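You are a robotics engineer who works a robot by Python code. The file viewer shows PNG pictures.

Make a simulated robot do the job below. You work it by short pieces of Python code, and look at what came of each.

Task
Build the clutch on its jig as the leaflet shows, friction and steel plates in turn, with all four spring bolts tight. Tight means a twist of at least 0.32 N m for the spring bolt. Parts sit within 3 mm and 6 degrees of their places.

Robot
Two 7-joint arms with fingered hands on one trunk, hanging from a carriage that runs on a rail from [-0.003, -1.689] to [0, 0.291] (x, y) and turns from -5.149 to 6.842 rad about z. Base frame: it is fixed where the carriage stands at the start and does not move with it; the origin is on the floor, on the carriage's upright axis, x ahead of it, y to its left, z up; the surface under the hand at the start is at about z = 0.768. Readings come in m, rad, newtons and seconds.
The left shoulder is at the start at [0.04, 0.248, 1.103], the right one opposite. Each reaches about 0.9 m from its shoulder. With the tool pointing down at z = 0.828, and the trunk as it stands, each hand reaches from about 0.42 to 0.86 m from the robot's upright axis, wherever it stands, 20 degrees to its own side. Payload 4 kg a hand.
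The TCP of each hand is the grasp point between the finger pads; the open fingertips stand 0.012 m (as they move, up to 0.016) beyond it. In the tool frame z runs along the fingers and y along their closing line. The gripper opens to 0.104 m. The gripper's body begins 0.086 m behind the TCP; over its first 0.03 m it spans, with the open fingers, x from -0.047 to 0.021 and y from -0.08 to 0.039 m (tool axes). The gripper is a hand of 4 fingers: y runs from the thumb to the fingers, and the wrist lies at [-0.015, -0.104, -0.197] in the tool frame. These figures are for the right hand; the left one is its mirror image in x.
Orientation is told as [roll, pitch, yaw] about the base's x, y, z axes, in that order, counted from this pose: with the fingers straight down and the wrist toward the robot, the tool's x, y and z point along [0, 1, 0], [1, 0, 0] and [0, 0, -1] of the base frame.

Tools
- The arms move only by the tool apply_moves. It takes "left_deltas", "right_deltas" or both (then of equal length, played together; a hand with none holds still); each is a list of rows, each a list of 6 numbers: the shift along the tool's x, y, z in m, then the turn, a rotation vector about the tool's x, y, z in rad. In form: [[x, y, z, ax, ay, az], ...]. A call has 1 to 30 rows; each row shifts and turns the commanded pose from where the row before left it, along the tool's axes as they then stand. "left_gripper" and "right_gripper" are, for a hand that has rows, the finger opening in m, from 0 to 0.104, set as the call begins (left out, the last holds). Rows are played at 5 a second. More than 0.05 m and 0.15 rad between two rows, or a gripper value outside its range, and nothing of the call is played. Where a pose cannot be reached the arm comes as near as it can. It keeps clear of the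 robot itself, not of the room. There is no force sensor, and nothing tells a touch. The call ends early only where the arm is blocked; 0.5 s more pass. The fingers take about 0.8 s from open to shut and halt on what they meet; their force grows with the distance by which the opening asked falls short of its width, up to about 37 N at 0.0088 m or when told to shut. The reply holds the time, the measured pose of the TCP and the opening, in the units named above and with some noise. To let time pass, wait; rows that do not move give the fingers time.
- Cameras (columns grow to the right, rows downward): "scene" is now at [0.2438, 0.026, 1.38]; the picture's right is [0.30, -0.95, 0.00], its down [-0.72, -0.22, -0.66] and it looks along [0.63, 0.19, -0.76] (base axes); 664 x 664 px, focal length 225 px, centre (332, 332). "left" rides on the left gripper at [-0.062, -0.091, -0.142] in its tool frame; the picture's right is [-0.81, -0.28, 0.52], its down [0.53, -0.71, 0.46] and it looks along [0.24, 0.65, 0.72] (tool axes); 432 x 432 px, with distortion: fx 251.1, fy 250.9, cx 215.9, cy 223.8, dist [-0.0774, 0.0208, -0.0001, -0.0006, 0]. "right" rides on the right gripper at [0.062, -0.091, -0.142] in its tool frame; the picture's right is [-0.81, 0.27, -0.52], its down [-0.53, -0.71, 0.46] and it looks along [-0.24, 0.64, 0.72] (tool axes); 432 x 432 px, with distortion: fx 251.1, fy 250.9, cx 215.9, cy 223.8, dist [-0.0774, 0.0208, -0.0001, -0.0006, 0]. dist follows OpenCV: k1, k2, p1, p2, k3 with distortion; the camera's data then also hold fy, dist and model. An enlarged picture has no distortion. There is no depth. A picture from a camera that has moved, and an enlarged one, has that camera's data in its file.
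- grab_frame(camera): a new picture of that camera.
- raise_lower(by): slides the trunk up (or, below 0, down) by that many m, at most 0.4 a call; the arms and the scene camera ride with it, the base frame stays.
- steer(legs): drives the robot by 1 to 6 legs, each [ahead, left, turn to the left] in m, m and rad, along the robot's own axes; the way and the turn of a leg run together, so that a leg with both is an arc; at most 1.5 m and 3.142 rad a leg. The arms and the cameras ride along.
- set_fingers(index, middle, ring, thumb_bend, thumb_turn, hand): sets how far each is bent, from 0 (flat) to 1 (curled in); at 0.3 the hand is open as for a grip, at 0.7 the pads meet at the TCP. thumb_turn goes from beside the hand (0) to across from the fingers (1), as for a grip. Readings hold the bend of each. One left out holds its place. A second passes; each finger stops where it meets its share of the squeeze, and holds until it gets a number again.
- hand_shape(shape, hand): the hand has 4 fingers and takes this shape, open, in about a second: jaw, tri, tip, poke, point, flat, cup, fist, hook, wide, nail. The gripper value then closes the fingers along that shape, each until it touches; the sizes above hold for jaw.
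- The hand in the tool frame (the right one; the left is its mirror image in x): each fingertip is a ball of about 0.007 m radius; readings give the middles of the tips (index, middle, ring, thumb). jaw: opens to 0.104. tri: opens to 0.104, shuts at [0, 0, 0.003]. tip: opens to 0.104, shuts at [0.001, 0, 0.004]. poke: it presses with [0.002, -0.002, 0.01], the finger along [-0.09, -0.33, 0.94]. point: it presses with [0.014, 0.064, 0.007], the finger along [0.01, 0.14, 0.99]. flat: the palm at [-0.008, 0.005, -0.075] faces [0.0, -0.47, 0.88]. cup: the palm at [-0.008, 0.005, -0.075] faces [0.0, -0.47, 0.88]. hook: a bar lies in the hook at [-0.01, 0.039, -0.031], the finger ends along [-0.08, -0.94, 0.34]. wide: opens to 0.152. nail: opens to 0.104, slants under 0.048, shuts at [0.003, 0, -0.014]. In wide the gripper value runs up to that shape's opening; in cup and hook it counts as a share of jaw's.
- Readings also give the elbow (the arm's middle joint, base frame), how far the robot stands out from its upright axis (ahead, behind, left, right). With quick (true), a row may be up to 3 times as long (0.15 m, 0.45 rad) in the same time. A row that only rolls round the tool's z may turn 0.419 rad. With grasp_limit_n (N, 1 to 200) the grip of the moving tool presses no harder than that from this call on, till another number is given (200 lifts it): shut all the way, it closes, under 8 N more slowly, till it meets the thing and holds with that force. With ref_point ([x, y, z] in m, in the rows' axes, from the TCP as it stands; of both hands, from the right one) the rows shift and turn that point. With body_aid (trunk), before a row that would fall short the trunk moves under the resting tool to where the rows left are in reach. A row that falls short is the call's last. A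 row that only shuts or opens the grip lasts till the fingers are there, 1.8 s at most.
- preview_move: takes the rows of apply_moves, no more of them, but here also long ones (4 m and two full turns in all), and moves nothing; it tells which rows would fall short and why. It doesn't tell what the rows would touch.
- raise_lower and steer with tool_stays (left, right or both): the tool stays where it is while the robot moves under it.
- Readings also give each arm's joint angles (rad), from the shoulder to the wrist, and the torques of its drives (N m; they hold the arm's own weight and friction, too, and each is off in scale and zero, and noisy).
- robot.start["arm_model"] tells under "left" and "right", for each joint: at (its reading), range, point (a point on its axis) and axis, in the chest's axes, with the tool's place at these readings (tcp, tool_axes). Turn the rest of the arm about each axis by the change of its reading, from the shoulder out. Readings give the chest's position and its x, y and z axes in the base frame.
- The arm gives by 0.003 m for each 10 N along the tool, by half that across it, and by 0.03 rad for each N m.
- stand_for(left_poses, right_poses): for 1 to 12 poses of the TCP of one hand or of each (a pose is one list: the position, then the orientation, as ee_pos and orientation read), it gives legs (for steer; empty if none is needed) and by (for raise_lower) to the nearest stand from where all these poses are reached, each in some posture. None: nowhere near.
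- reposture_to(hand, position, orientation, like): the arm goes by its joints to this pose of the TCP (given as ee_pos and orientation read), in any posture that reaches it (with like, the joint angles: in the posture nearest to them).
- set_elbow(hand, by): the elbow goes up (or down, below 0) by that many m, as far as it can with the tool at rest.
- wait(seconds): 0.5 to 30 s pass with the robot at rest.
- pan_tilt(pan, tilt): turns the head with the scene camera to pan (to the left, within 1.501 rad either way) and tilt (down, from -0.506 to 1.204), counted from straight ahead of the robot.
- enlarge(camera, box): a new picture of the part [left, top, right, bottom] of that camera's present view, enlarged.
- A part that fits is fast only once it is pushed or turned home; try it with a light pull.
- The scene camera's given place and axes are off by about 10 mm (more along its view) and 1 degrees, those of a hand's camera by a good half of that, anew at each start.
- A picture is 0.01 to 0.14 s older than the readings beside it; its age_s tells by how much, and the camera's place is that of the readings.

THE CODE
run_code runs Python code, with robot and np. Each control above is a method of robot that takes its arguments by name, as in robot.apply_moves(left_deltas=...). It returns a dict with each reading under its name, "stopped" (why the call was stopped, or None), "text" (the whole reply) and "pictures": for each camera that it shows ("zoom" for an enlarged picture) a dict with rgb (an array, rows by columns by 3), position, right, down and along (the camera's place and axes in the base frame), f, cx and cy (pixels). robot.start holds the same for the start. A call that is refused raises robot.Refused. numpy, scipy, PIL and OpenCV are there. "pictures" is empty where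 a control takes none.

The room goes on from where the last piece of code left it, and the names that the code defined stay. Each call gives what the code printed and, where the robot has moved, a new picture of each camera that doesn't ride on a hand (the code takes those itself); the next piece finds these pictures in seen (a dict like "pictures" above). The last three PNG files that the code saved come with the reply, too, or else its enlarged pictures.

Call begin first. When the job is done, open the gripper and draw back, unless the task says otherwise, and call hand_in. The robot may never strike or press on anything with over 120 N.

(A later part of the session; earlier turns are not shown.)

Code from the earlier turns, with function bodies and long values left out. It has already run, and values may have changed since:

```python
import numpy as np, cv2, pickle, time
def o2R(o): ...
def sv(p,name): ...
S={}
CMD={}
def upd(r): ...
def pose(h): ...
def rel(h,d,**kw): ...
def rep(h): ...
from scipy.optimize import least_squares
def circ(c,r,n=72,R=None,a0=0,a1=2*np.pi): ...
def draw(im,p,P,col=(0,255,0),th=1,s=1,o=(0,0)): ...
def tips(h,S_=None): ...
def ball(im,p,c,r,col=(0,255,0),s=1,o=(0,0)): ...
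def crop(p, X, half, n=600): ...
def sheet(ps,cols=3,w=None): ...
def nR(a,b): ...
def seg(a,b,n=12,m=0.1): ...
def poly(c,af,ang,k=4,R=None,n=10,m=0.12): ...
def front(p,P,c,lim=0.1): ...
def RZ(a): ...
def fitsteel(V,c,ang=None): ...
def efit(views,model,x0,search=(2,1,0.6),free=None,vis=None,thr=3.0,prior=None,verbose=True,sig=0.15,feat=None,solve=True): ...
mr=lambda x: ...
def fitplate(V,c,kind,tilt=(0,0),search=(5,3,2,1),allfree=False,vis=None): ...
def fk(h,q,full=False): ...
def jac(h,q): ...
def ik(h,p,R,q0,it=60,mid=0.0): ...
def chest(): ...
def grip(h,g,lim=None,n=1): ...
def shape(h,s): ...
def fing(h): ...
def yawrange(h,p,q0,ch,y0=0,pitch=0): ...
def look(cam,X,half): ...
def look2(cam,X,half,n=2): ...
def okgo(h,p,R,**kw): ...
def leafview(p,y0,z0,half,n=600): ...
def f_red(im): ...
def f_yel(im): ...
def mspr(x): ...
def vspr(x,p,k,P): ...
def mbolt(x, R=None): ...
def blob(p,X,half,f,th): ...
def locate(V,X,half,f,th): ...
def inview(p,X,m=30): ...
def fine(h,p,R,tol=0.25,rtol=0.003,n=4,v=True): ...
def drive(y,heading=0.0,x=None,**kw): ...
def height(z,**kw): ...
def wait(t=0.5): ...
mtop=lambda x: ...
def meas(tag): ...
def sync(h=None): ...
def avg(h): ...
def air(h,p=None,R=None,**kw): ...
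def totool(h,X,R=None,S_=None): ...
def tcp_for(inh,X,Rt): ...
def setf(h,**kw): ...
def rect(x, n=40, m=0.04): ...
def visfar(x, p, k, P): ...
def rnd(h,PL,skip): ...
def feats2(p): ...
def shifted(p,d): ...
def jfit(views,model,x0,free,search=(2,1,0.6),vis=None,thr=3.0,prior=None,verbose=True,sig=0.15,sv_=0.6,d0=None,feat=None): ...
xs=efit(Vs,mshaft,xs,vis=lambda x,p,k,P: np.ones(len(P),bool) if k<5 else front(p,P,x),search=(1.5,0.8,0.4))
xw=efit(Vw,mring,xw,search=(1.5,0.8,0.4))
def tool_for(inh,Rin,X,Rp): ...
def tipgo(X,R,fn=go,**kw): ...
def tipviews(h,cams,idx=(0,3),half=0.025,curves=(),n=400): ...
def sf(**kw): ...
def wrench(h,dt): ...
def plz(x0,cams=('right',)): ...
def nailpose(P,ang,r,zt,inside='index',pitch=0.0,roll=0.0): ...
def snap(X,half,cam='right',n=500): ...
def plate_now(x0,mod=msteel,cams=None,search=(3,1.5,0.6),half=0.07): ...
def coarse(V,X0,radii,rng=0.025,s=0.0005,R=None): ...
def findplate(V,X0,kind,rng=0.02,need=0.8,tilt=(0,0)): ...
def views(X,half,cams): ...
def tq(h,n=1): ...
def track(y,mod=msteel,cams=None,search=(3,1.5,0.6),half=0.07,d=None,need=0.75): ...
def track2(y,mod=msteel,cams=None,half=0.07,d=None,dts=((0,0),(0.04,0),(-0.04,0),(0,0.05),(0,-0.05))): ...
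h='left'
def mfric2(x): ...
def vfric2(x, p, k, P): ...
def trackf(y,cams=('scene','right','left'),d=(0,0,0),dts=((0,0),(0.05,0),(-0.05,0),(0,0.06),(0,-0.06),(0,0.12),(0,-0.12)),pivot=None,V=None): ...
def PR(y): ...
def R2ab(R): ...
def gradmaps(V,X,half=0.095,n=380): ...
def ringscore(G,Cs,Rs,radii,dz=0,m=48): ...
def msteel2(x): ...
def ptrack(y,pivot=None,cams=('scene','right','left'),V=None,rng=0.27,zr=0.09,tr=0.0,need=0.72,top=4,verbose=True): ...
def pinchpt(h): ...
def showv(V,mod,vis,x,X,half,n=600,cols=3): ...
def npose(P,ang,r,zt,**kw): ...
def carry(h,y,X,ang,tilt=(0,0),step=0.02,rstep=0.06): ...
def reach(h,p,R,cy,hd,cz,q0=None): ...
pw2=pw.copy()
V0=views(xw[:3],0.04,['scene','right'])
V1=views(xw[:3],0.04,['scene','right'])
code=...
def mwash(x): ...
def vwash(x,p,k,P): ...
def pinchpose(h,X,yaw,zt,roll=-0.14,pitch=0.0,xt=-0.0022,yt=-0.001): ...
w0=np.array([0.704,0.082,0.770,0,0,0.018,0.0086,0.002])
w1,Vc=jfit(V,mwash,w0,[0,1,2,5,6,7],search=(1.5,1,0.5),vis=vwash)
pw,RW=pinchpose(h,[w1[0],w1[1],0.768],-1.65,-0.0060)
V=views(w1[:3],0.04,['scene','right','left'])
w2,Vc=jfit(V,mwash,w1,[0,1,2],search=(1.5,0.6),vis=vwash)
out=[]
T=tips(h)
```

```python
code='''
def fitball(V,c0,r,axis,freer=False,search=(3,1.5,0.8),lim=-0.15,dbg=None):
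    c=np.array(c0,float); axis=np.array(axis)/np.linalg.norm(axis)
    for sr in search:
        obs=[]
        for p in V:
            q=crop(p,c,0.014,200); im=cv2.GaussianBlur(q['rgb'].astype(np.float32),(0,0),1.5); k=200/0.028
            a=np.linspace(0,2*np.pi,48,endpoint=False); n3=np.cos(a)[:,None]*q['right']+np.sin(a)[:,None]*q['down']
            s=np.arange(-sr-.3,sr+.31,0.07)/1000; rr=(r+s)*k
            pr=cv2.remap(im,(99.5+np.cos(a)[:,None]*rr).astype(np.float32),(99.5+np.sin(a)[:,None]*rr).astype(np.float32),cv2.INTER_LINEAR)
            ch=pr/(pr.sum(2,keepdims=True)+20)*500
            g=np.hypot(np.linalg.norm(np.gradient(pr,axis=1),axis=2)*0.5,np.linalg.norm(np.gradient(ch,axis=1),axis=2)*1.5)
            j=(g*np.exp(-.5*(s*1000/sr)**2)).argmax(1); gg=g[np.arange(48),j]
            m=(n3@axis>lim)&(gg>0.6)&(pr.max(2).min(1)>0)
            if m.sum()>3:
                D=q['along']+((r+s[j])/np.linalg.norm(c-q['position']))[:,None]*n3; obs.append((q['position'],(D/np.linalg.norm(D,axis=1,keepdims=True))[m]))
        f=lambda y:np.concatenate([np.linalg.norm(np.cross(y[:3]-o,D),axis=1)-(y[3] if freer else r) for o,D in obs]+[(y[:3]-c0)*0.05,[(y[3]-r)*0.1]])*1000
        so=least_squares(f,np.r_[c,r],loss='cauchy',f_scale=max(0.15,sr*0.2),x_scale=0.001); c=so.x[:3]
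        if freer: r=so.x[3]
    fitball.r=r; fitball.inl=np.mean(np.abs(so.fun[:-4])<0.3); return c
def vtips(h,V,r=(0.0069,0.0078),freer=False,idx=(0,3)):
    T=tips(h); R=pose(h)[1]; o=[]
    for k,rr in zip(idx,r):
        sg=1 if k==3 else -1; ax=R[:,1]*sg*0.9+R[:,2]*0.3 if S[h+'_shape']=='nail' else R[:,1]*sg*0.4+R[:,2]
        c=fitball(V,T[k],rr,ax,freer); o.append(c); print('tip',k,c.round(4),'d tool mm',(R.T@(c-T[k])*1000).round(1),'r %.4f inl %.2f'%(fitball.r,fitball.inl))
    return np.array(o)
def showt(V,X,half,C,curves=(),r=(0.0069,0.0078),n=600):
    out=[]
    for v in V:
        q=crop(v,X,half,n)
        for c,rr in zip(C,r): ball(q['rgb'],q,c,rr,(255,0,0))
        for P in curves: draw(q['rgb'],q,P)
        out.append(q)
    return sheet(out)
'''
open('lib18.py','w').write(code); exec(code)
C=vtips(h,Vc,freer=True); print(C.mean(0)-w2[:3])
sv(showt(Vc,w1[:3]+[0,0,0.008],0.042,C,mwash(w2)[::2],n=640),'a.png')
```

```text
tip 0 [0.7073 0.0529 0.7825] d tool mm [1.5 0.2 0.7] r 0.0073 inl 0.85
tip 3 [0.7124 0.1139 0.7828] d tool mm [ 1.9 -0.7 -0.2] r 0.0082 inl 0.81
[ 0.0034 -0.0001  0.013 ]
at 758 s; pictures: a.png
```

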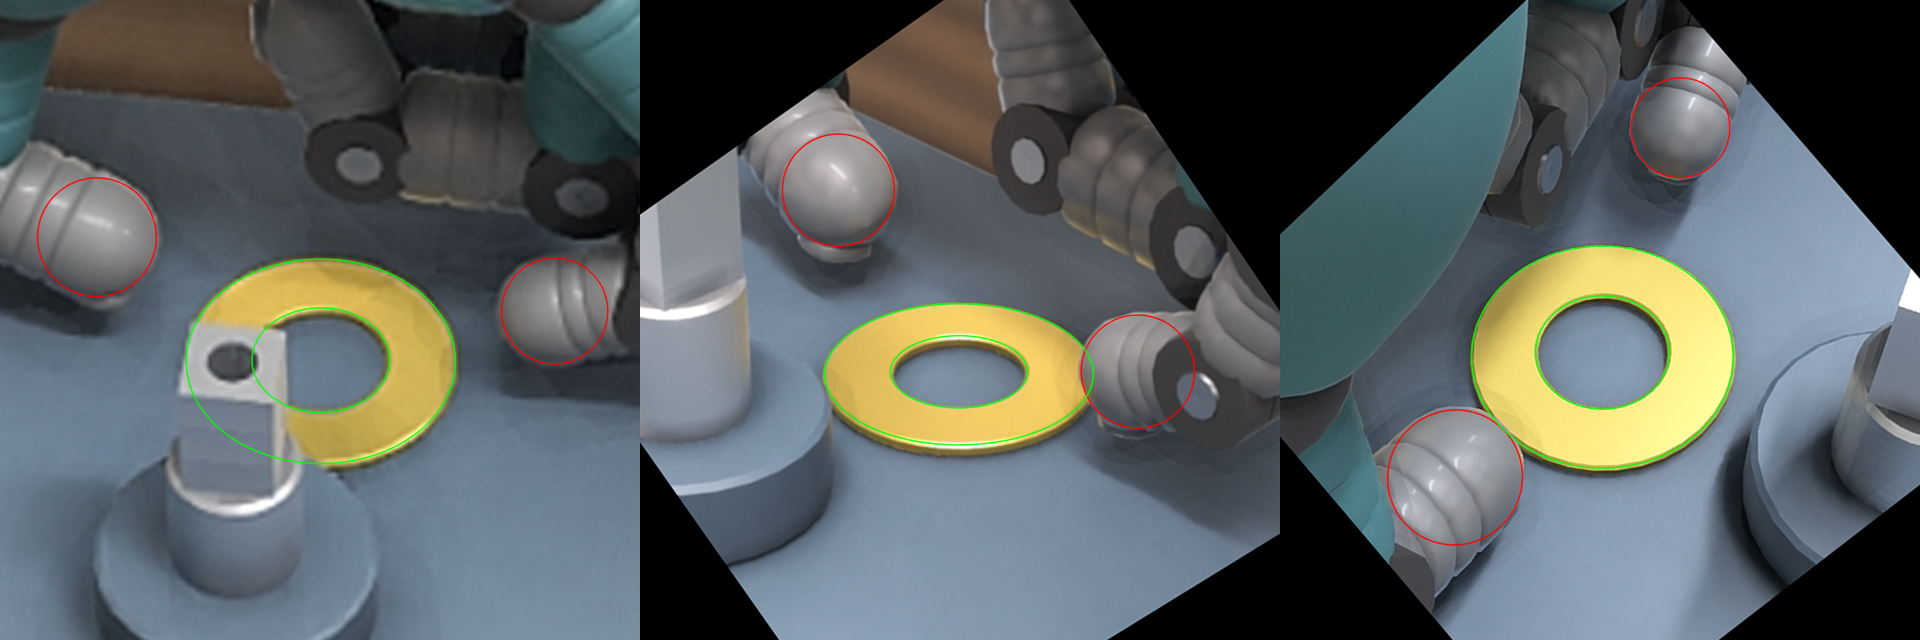

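```python
RB=(0.0073,0.0082)
t0=tq(h,2)
p_now=CMD[h][0].copy()
okgo(h,p_now+[-0.0022,0,-0.0058],None,step=0.004); print('F',wrench(h,tq(h,2)-t0))
V=views(w1[:3],0.04,['scene','right','left'])
w2,Vc=jfit(V,mwash,w1,[0,1,2],search=(1.5,0.6),vis=vwash)
C=vtips(h,Vc,RB); print(C.mean(0)-w2[:3])
sv(showt(Vc,w1[:3]+[0,0,0.005],0.042,C,mwash(w2)[::2],RB,n=640),'a.png')
```

```text
left p [0.7062 0.0833 0.7617] o [-0.14  -0.002 -1.649] err mm [ 0.2  0.6 -1.1] rad [-0.002  0.     0.001] gap 0.0442
F [-0.1188 -0.1584 -0.3164  0.0093  0.048   0.0231]
jfit [0.7067 0.0837 0.7691] n [106, 116, 115] med 0.056 inl 0.91 D [[-0.3, 0.1, -0.3], [-0.2, 0.2, 0.0], [1.5, -0.5, 1.0]]
tip 0 [0.7056 0.0531 0.7757] d tool mm [0.9 0.1 0.3] r 0.0073 inl 0.85
tip 3 [0.7102 0.1139 0.7764] d tool mm [ 0.9 -0.5 -0.8] r 0.0082 inl 0.85
[ 0.0012 -0.0002  0.007 ]
at 761 s; pictures: scene, a.png
```

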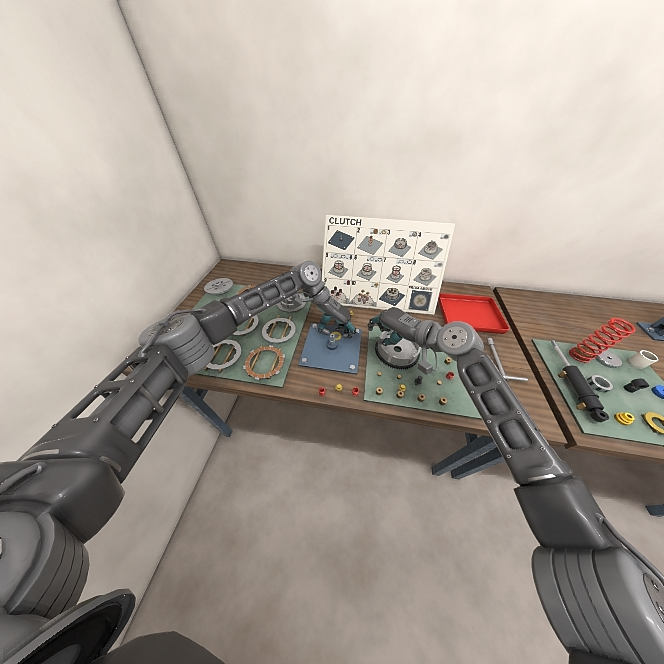

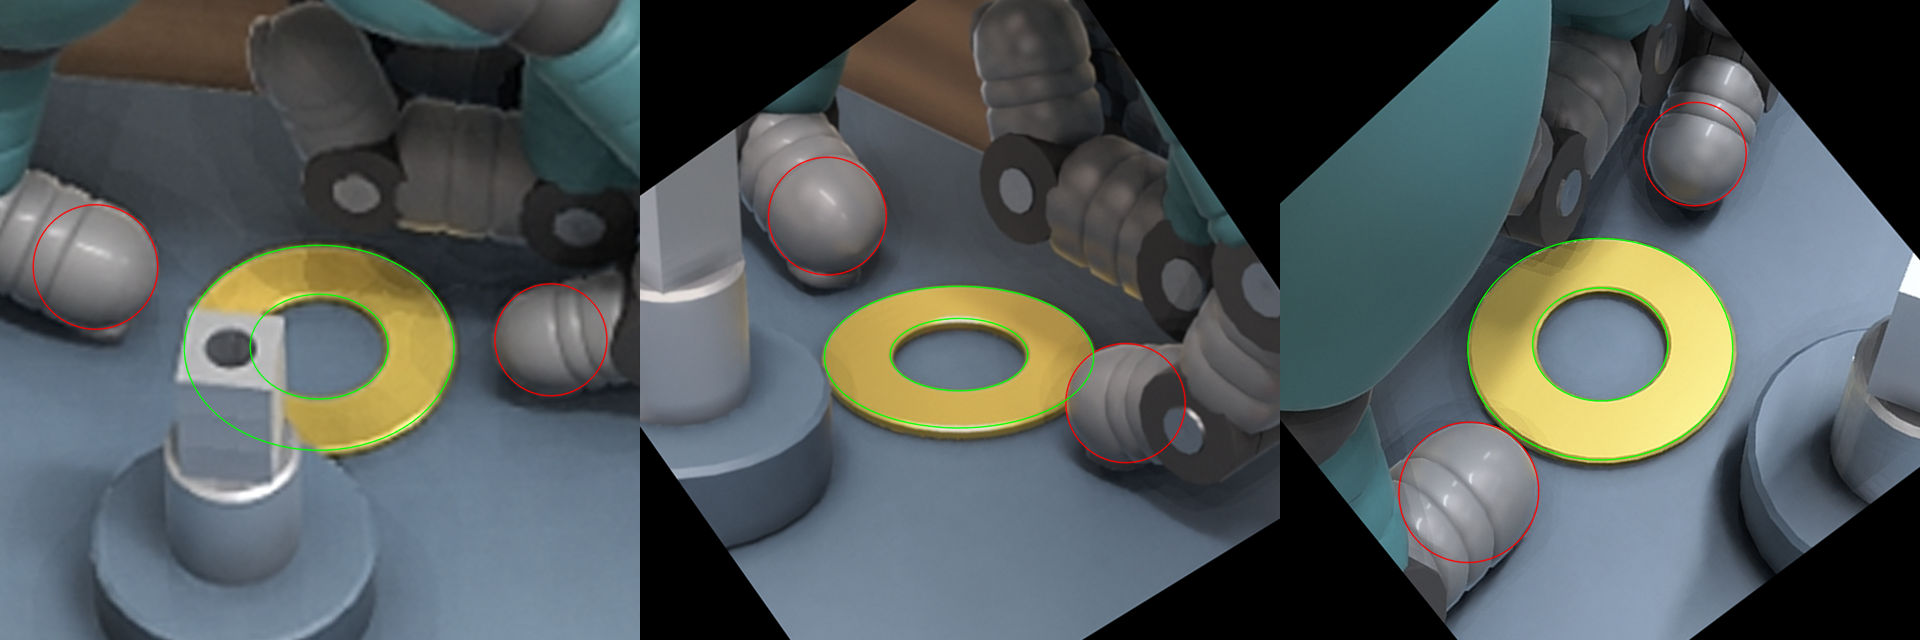

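```python
okgo(h,CMD[h][0]+[-0.0008,0,-0.0016],None); print('F',wrench(h,tq(h,2)-t0))
grip(h,0,5); wait(1.5); fing(h); print('F',wrench(h,tq(h,2)-t0))
V=views(w1[:3],0.04,['scene','right','left'])
w2,Vc=jfit(V,mwash,w1,range(5),search=(2,1.5,0.6),vis=vwash)
C=vtips(h,Vc,RB); print(C.mean(0)-w2[:3])
sv(showt(Vc,w1[:3]+[0,0,0.005],0.035,[],[],RB,n=640),'a.png')
```

```text
left p [0.7046 0.0832 0.7609] o [-0.138 -0.002 -1.649] err mm [-0.6  0.5 -0.3] rad [-0.002 -0.002  0.001] gap 0.0442
F [-0.172  -0.1368  0.9321 -0.0242 -0.0114 -0.0226]
left nail gap 0.0 bend [0.76, 0.93, 0.95, 0.51, 1.0] tips mm [[-4.2, 5.1, -13.5], [7.6, -4.2, -46.6], [24.4, -6.9, -55.2], [-3.2, -7.9, -14.9]]
F [-0.1952  0.2307  1.7258 -0.0327 -0.006   0.0313]
jfit [ 0.7067  0.0842  0.7694 -0.0336 -0.0043] n [87, 85, 104] med 0.185 inl 0.64 D [[-0.2, 0.1, -0.1], [0.1, 0.1, 0.1], [0.6, -0.5, 0.3]]
tip 0 [0.7047 0.0806 0.7738] d tool mm [ 4.1 -2.   0.8] r 0.0073 inl 0.55
tip 3 [0.7064 0.0882 0.7748] d tool mm [1.8 1.8 1.1] r 0.0082 inl 0.51
[-0.0011  0.0002  0.0049]
at 766 s; pictures: scene, a.png
```

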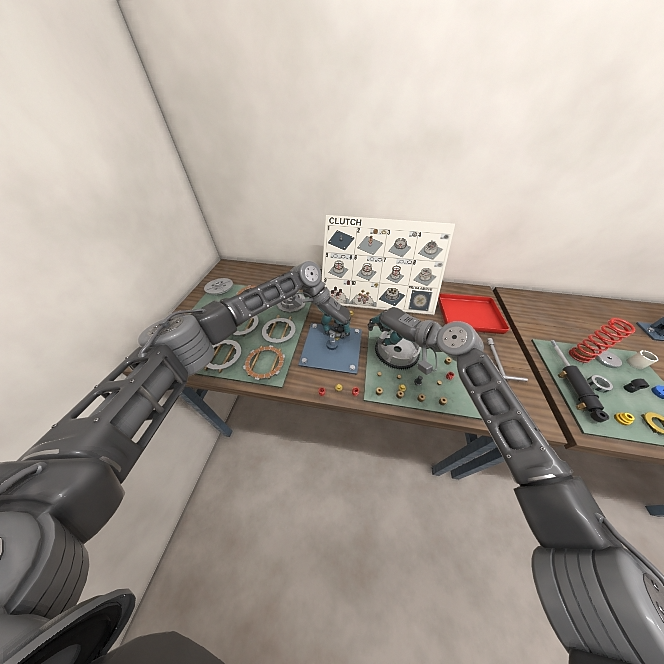

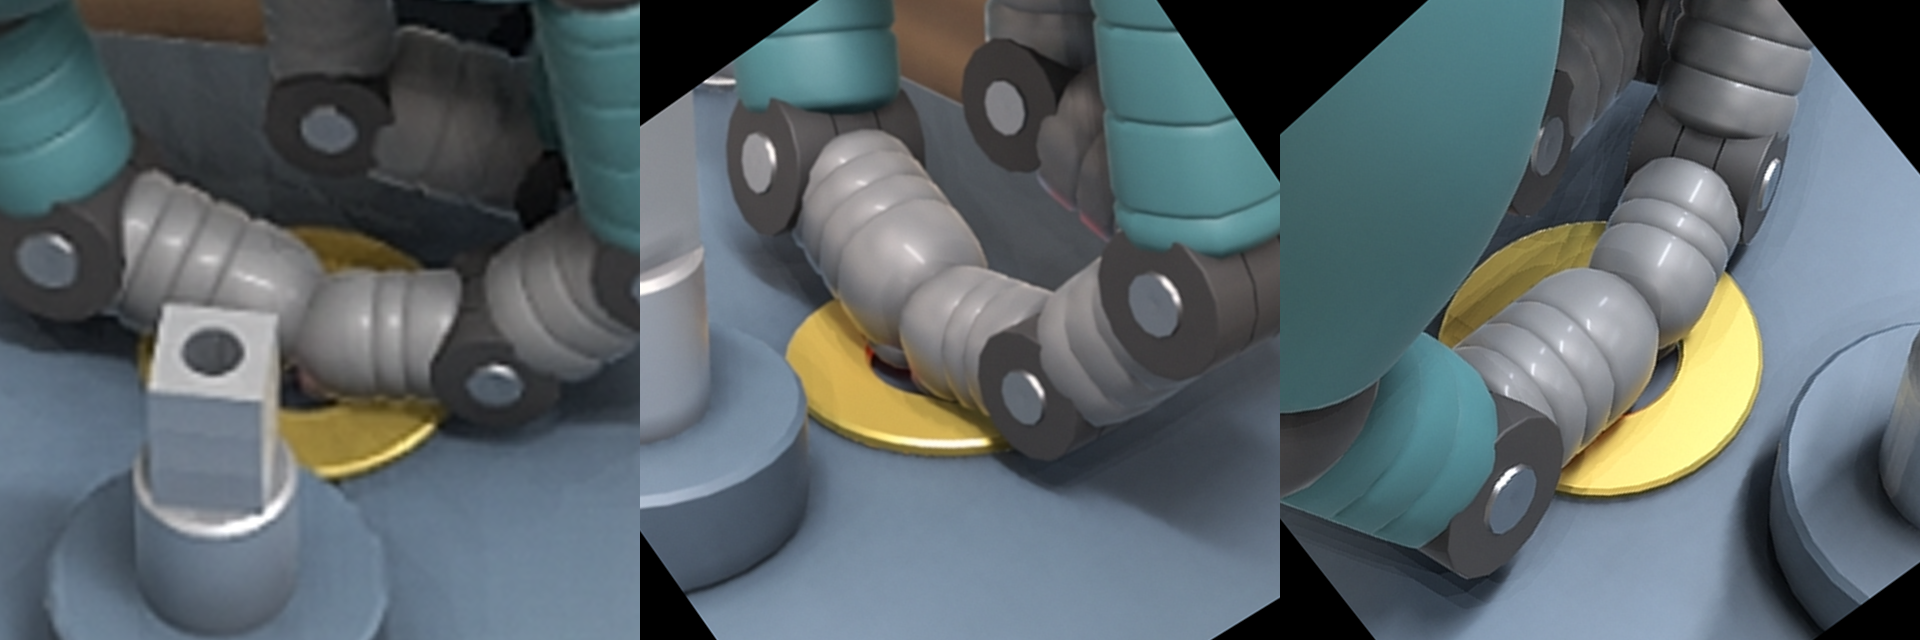

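```python
pbase=CMD[h][0].copy()
okgo(h,pbase+[0,0,0.008],None); grip(h,0.044,200); wait(); fing(h)
t0=tq(h,2)
for dz in(0,-0.0015,-0.003):
    okgo(h,pbase+[0,0,dz],None,step=0.004); F=wrench(h,tq(h,2)-t0); print('F',F[:3]); fing(h)
    if F[2]>3.5: break
V=views(w1[:3],0.04,['scene','right','left'])
w2,Vc=jfit(V,mwash,w1,[0,1,2],search=(2,1.5,0.6),vis=vwash)
C=vtips(h,Vc,RB); print(C.mean(0)-w2[:3])
sv(showt(Vc,w1[:3]+[0,0,0.005],0.042,C,mwash(w2)[::2],RB,n=640),'a.png')
```

```text
left p [0.7056 0.0837 0.7711] o [-0.138 -0.002 -1.652] err mm [0.4 1.  1.9] rad [-0.002 -0.002 -0.002] gap 0.0
left nail gap 0.0432 bend [0.62, 0.93, 0.95, 0.4, 1.0] tips mm [[-1.8, 28.8, -13.9], [9.2, -4.0, -46.1], [25.0, -7.1, -54.3], [-1.1, -30.1, -15.0]]
left p [0.7062 0.0843 0.7619] o [-0.142 -0.003 -1.65 ] err mm [1.  1.6 0.7] rad [-0.002  0.002 -0.   ] gap 0.0432
F [-0.1144 -0.3137  0.1661]
left nail gap 0.0432 bend [0.62, 0.93, 0.95, 0.4, 1.0] tips mm [[-1.8, 28.8, -13.9], [9.2, -4.0, -46.1], [25.0, -7.1, -54.3], [-1.1, -30.1, -15.0]]
left p [0.7067 0.0845 0.7618] o [-0.14  -0.003 -1.65 ] err mm [1.5 1.8 2.1] rad [-0.003  0.    -0.   ] gap 0.0432
F [-0.3573  0.5846  2.7918]
left nail gap 0.0436 bend [0.62, 0.93, 0.95, 0.41, 1.0] tips mm [[-1.8, 28.8, -13.9], [9.2, -4.0, -46.1], [25.0, -7.1, -54.3], [-1.1, -30.1, -15.0]]
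left p [0.7057 0.0824 0.7614] o [-0.14  -0.003 -1.648] err mm [ 0.5 -0.3  3.2] rad [-0.003  0.     0.002] gap 0.0439
F [-0.0502  0.5936  3.638 ]
left nail gap 0.0436 bend [0.62, 0.93, 0.95, 0.41, 1.0] tips mm [[-1.0, 28.8, -13.8], [9.2, -4.0, -46.1], [25.0, -7.1, -54.3], [-1.4, -30.1, -15.3]]
jfit [0.7063 0.0853 0.7698] n [105, 121, 118] med 0.056 inl 0.90 D [[-0.1, -0.0, -0.1], [-0.1, 0.3, 0.5], [0.5, -0.1, -0.3]]
tip 0 [0.7045 0.0539 0.775 ] d tool mm [ 0.1 -0.5  0.2] r 0.0073 inl 0.76
tip 3 [0.7095 0.113  0.7762] d tool mm [ 0.6 -0.9  0.4] r 0.0082 inl 0.84
[ 0.0007 -0.0018  0.0058]
at 774 s; pictures: scene, a.png
```

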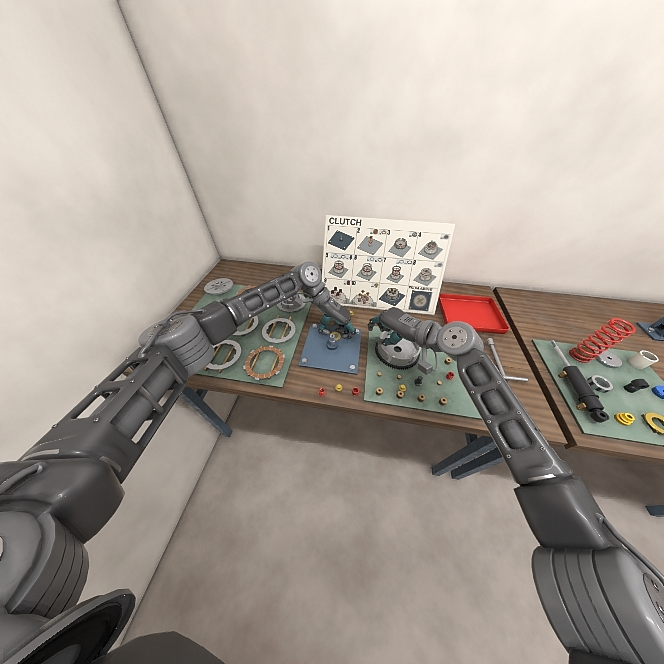

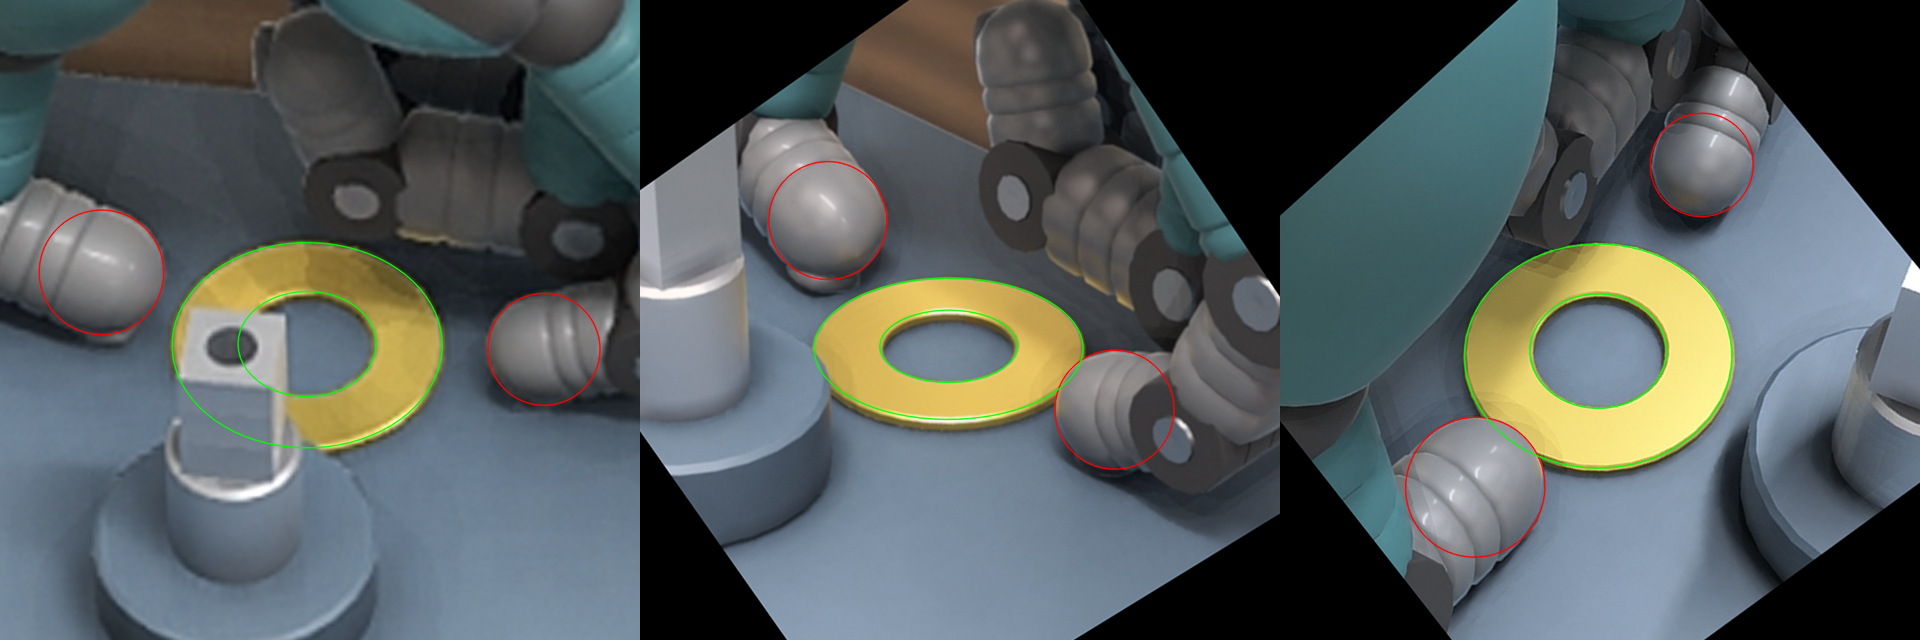

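```python
grip(h,0,6); wait(1.0); fing(h); print('F',wrench(h,tq(h,2)-t0))
V=views(w1[:3],0.04,['scene','right','left'])
w2,Vc=jfit(V,mwash,w2,range(5),search=(2,1.5,0.6),vis=vwash)
C=vtips(h,Vc,RB); print(C.mean(0)-w2[:3])
sv(showt(Vc,w1[:3]+[0,0,0.005],0.035,[],[],RB,n=640),'a.png')
```

```text
left nail gap 0.0293 bend [0.71, 0.99, 1.0, 0.5, 1.0] tips mm [[-1.8, 20.6, -12.6], [9.4, -4.2, -56.0], [25.2, -6.3, -63.6], [-3.3, -23.7, -15.4]]
F [ 0.0049  1.1565  3.899   0.065  -0.0016 -0.0047]
jfit [ 0.7059  0.0839  0.7703 -0.0113  0.001 ] n [99, 117, 113] med 0.072 inl 0.88 D [[0.0, -0.1, 0.0], [0.2, 0.2, 0.6], [-0.3, 0.4, -0.6]]
tip 0 [0.7048 0.0614 0.7748] d tool mm [-0.7  2.1 -0.1] r 0.0073 inl 0.69
tip 3 [0.7085 0.1075 0.776 ] d tool mm [-1.4  0.5  1.3] r 0.0082 inl 0.74
[0.0008 0.0005 0.0051]
at 777 s; pictures: scene, a.png
```

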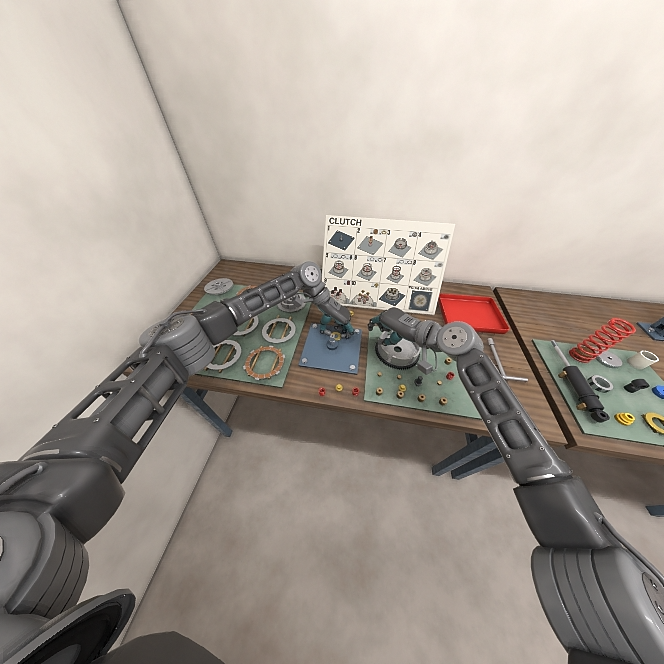

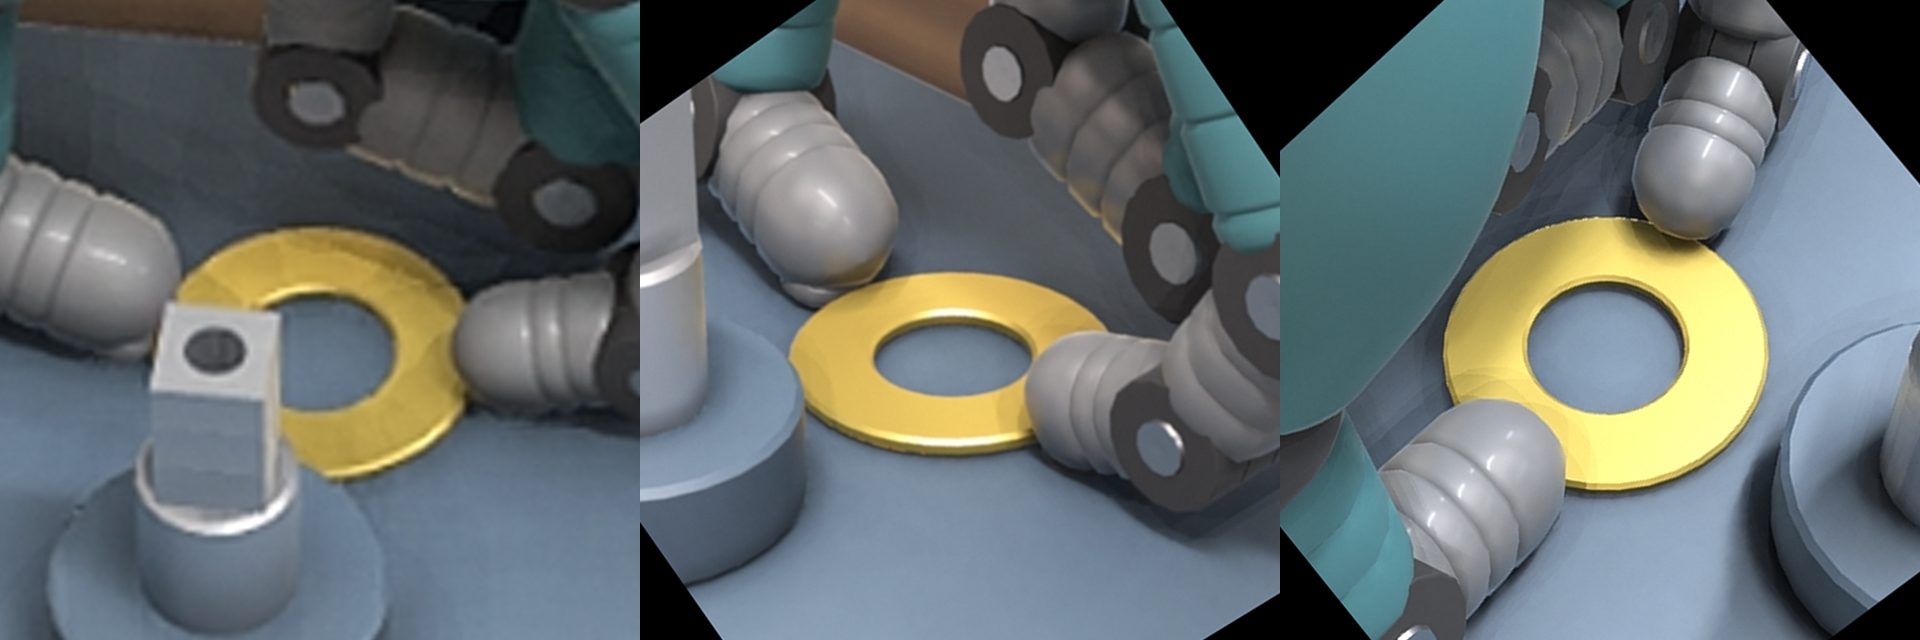

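```python
rel(h,[0,0,0.010],step=0.005); wait(2.0); fing(h)
V=views(w2[:3]+[0,0,0.007],0.04,['scene','right','left'])
sv(showt(V,w2[:3]+[0,0,0.007],0.04,[],[],RB,n=640),'a.png')
```

```text
left p [0.7062 0.0824 0.7693] o [-0.14  -0.003 -1.65 ] err mm [ 1.  -0.3  1.1] rad [-0.003  0.    -0.   ] gap 0.0287
left nail gap 0.0287 bend [0.71, 0.97, 0.99, 0.5, 1.0] tips mm [[-1.8, 20.6, -12.6], [8.8, -3.7, -53.1], [25.0, -5.5, -61.3], [-2.1, -23.5, -13.6]]
at 780 s; pictures: scene, a.png
```

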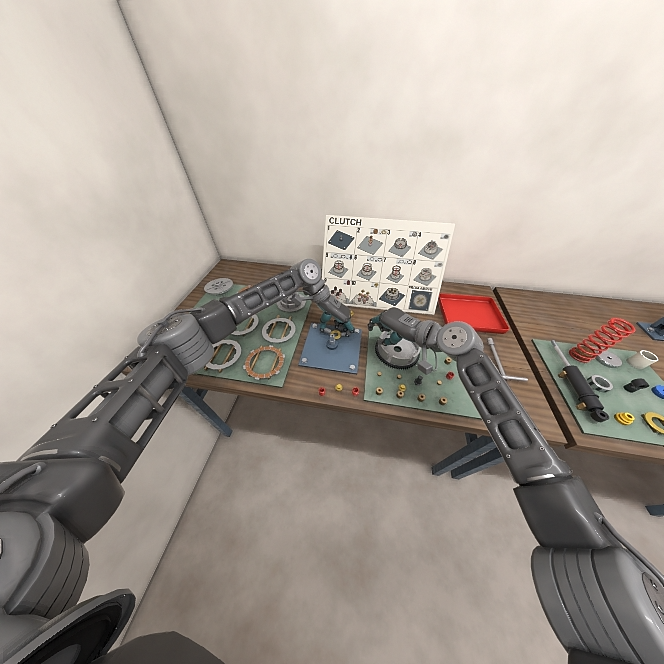

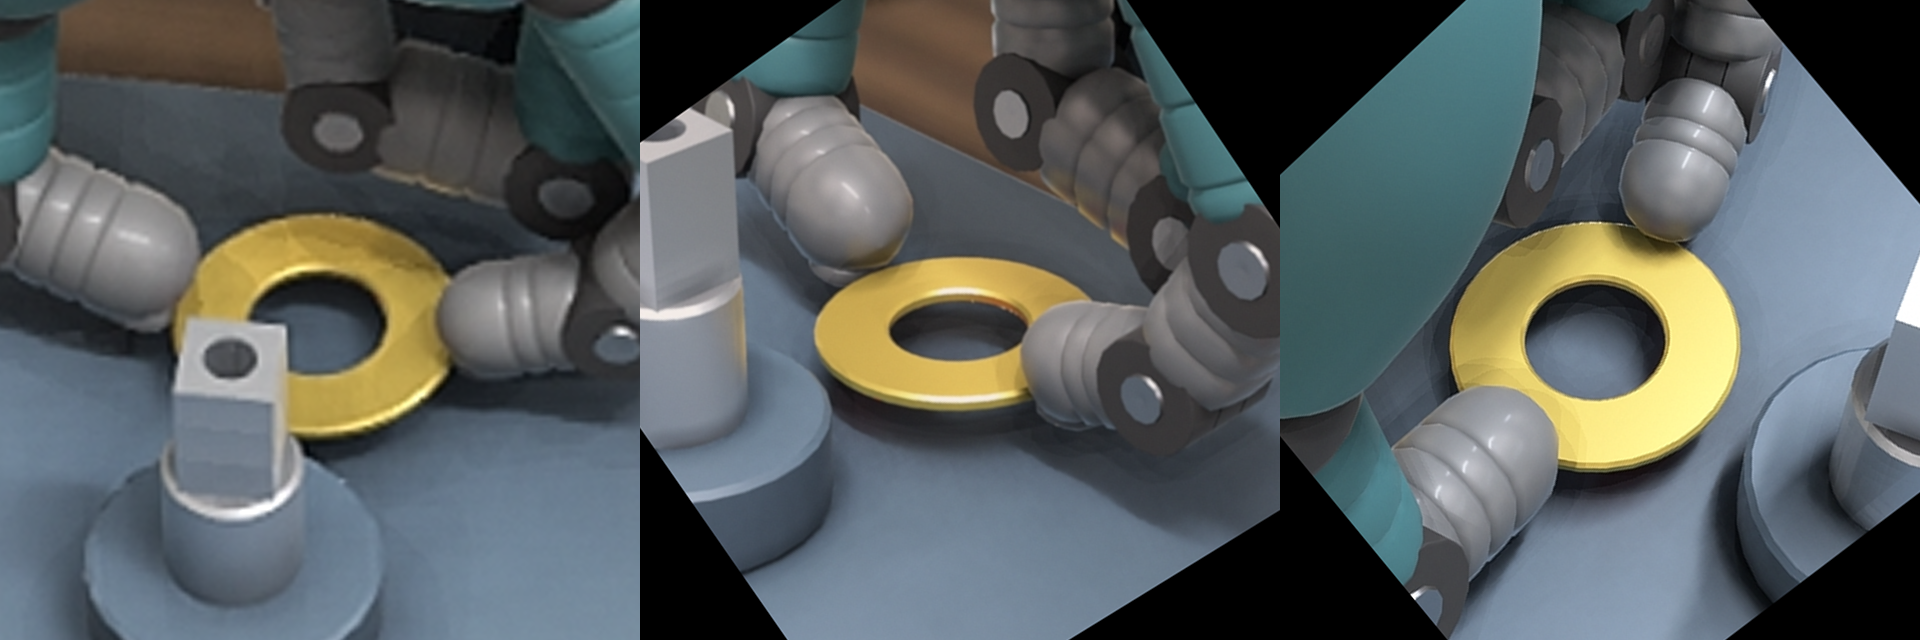

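```python
w2,Vc=jfit(V,mwash,w2+np.r_[0,0,0.008,np.zeros(5)],range(5),search=(2,1.5,0.6),vis=vwash)
AX=np.array([xs[0],xs[1],xs[2]])
d=AX+[0,0,0.007]-w2[:3]
rel(h,[0,0,d[2]],step=0.008); rel(h,[d[0],d[1],0],step=0.008)
air('right',[0.64,-0.025,0.86],[0,-0.5,0.95]); wait()
code='''
def mjig():
    C=poly(AX,xs[3],xs[4],4,None,8,0.15)
    for k in range(4):
        a=xs[4]+np.pi/4+k*np.pi/2; c=AX+xs[3]/2**.5*np.array([np.cos(a),np.sin(a),0]); C.append(seg(c,c-[0,0,0.018],10,0.1))
    C+=[circ([xs[0],xs[1],xs[8]-0.0003],xs[9],60),circ([xs[0],xs[1],0.768],xs[9],60),circ([xs[0],xs[1],xs[8]],xs[7],30)]
    return C
def vjig(p,k,P):
    if k<4: return np.ones(len(P),bool)
    if k<8: return front(p,P,AX,-0.7)
    if k==8: return ~front(p,P,AX,0.0)
    return front(p,P,AX,0.1)
def relfit(V,mod,vis,x,free,ref,rvis,search=(2,1,0.5),**kw):
    n=len(mod(x))
    return jfit(V,lambda z:mod(z)+ref,x,free,search=search,vis=lambda z,p,k,P:(np.ones(len(P),bool) if vis is None else vis(z,p,k,P)) if k<n else rvis(p,k-n,P),sv_=1.0,**kw)
def relshow(V,mod,vis,x,ref,rvis,X,half,n=620):
    m=len(mod(x))
    return showv(V,lambda z:mod(z)+ref,lambda z,p,k,P:(np.ones(len(P),bool) if vis is None else vis(z,p,k,P)) if k<m else rvis(p,k-m,P),x,X,half,n)
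'''
open('lib19.py','w').write(code); exec(code)
w3=w2.copy(); w3[:3]+=d
V=views(AX-[0,0,0.015],0.044,['scene','right','left'])
w3,Vc=relfit(V,mwash,vwash,w3,range(5),mjig(),vjig); print('off mm',(w3[:3]-AX)*1000)
sv(relshow(Vc,mwash,vwash,w3,mjig(),vjig,AX-[0,0,0.015],0.045),'a.png'); fing(h)
```

```text
jfit [ 0.7064  0.0848  0.7764 -0.0278 -0.0087] n [106, 115, 112] med 0.110 inl 0.83 D [[-0.1, 0.2, -0.1], [0.0, -0.1, -0.0], [0.4, -0.8, 0.3]]
left p [0.7055 0.0828 0.8165] o [-0.14  -0.003 -1.65 ] err mm [0.3 0.1 1.6] rad [-0.003  0.    -0.   ] gap 0.0287
left p [0.6638 0.0885 0.8144] o [-0.14  -0.003 -1.648] err mm [-0.5  1.5 -0.5] rad [-0.003  0.     0.002] gap 0.0287
right p [ 0.6399 -0.025   0.8608] o [-0.001 -0.498  0.945] err mm [-0.1 -0.   0.8] rad [-0.002  0.    -0.005] gap 0.0272
jfit [ 0.664   0.0879  0.8236 -0.0234  0.0013] n [222, 213, 203] med 0.095 inl 0.83 D [[0.1, -0.2, 0.1], [-0.5, -0.7, -0.4], [-0.2, -0.7, 1.4]]
off mm [-1.526  -1.1934  7.5621]
left nail gap 0.0287 bend [0.71, 0.97, 0.99, 0.5, 1.0] tips mm [[-1.8, 20.6, -12.6], [8.8, -3.7, -53.1], [25.0, -5.5, -61.3], [-2.1, -23.5, -13.6]]
at 784 s; pictures: scene, a.png
```

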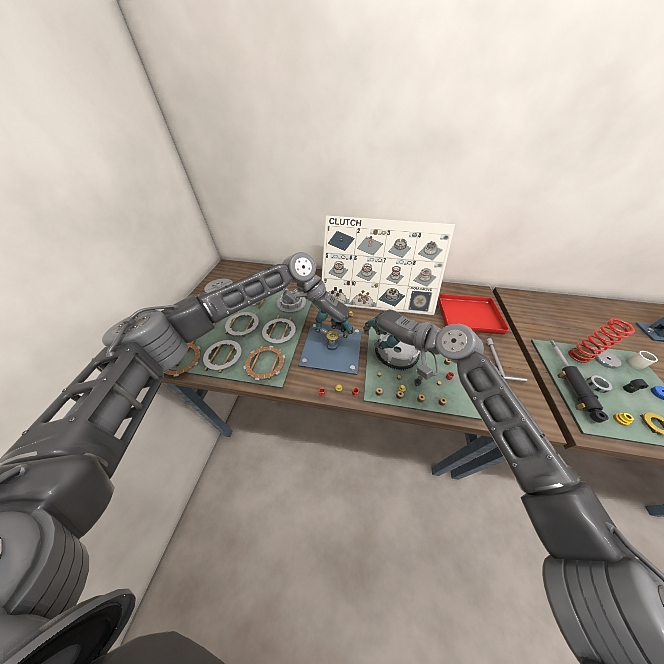

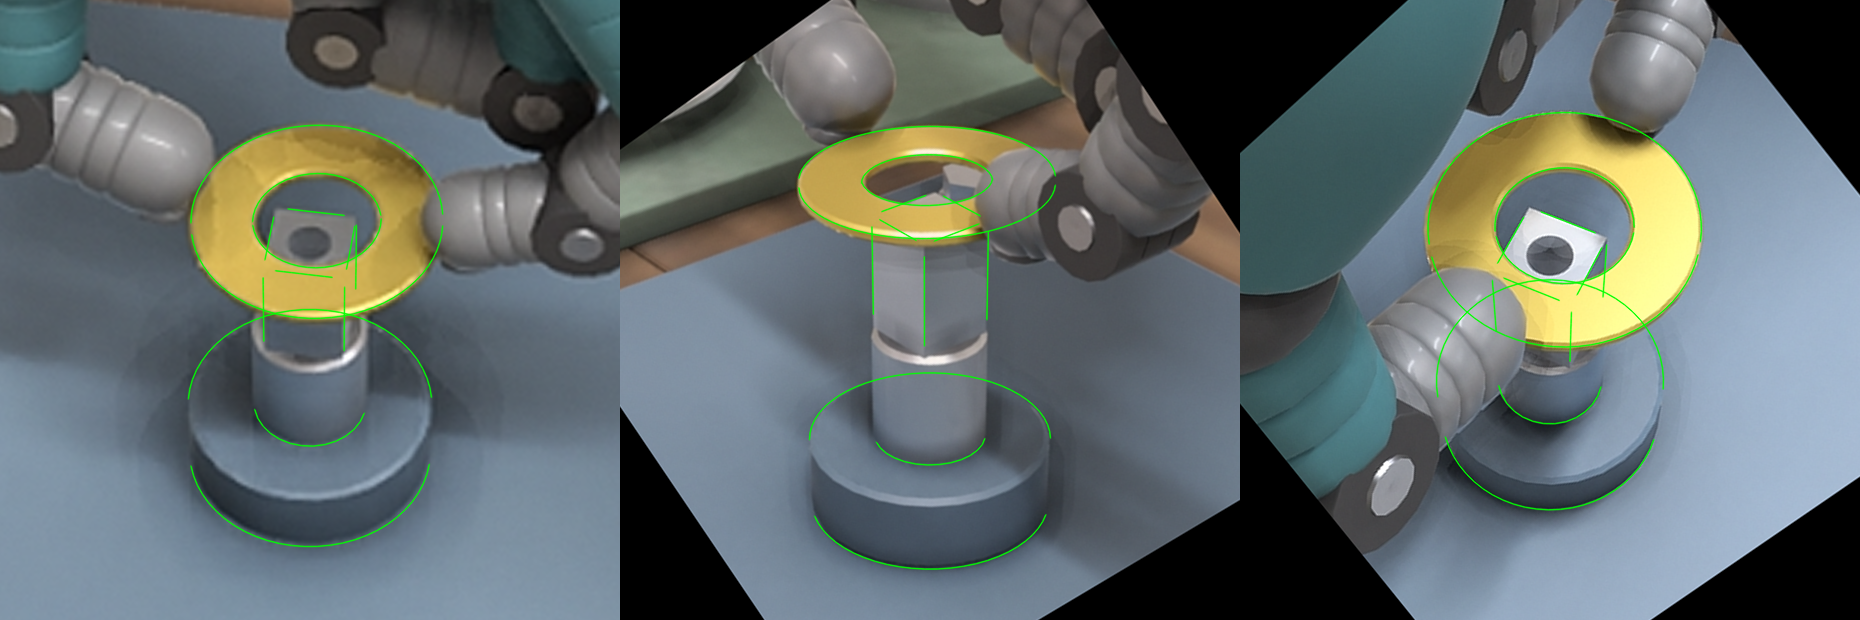

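```python
def measw(w):
    global Vc
    V=views(AX-[0,0,0.015],0.044,['scene','right','left'])
    w,Vc=relfit(V,mwash,vwash,w,range(5),mjig(),vjig,verbose=False); print('off mm',((w[:3]-AX)*1000).round(2),'tilt',w[3:5].round(3),'inl %.2f'%jfit.inl); return w
for it in range(5):
    e=w3[:2]-AX[:2]
    if np.linalg.norm(e)<0.00035: break
    dz=0.0016*(1 if it%2==0 else -1)
    rel(h,[-e[0]*(1 if it==0 else .6),-e[1]*(1 if it==0 else .6),dz],v=False); wait(); w3[:3]+=[-e[0],-e[1],dz]; w3=measw(w3)
c0=S['chest position'][2]
r=upd(robot.raise_lower(by=-0.003)); print(r['stopped'],S['chest position'][2]-c0); wait()
for k in('left','right'): CMD[k]=(CMD[k][0]+[0,0,-0.003],CMD[k][1])
w3[2]-=0.003; w3=measw(w3); rep(h)
sv(relshow(Vc,mwash,vwash,w3,mjig(),vjig,AX-[0,0,0.015],0.045),'a.png')
```

```text
off mm [ 0.16 -0.07  9.57] tilt [-0.025  0.001] inl 0.83
None -0.0035999999999998256
off mm [0.18 0.08 6.04] tilt [-0.021  0.004] inl 0.80
left p [0.6656 0.0884 0.8122] o [-0.14  -0.003 -1.65 ] err mm [-0.2  0.2 -1.3] rad [-0.003  0.    -0.   ] gap 0.0287
at 786 s; pictures: scene, a.png
```

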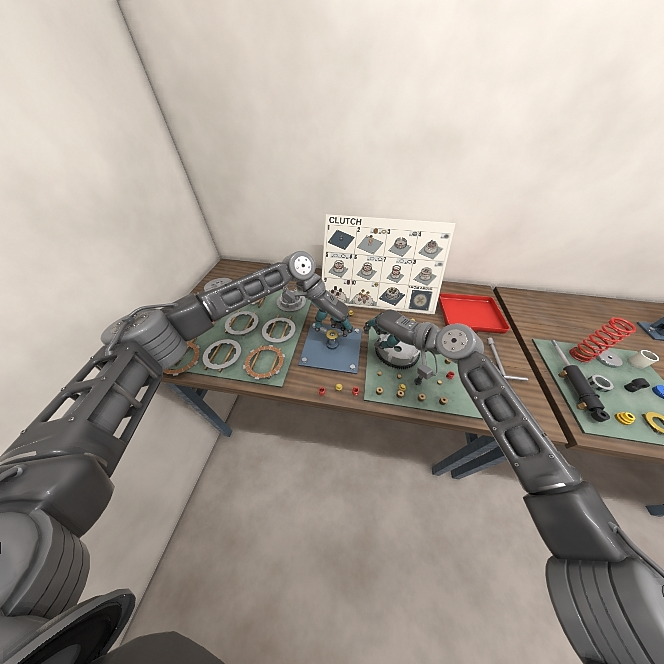

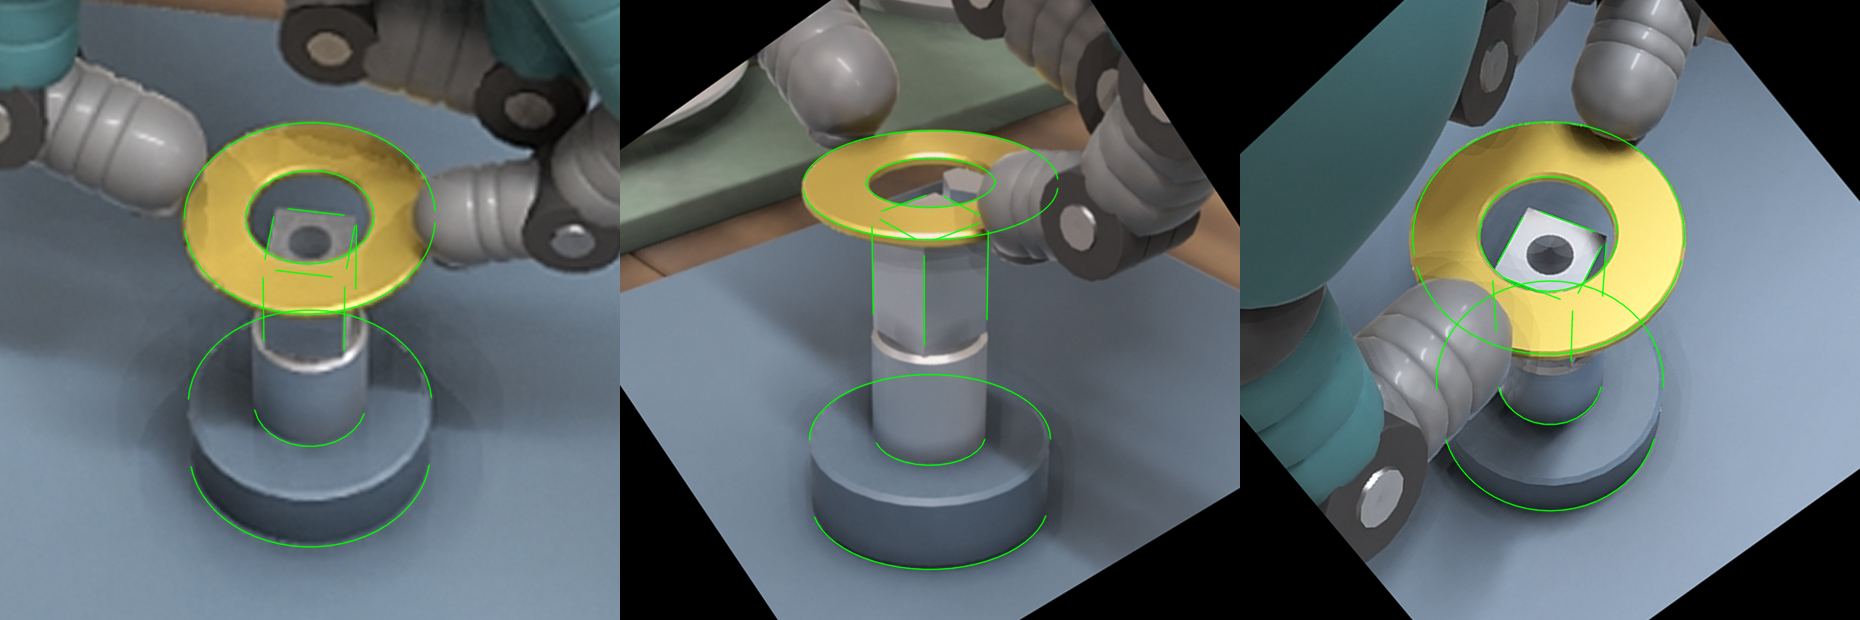

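```python
def trunk(dz,settle=True):
    c0=S['chest position'][2]; r=upd(robot.raise_lower(by=float(dz)))
    if r['stopped']: print('STOPPED',r['stopped'])
    if settle: wait()
    d=S['chest position'][2]-c0
    for k in('left','right'): CMD[k]=(CMD[k][0]+[0,0,d],CMD[k][1])
    return d
for dz in(-0.003,-0.003,-0.004):
    d=trunk(dz); print(d); w3[2]+=d; w3=measw(w3)
    if np.linalg.norm(w3[:2]-AX[:2])>0.0006 or np.abs(w3[3:5]).max()>0.1: break
sv(relshow(Vc,mwash,vwash,w3,mjig(),vjig,AX-[0,0,0.015],0.045),'a.png')
```

```text
-0.0045000000000001705
off mm [0.15 0.08 3.5 ] tilt [-0.023  0.001] inl 0.84
-0.0040999999999999925
off mm [-0.01  0.2   0.37] tilt [-0.024  0.   ] inl 0.87
-0.0020000000000000018
off mm [ 0.13  0.25 -3.69] tilt [-0.026 -0.001] inl 0.82
at 790 s; pictures: scene, a.png
```

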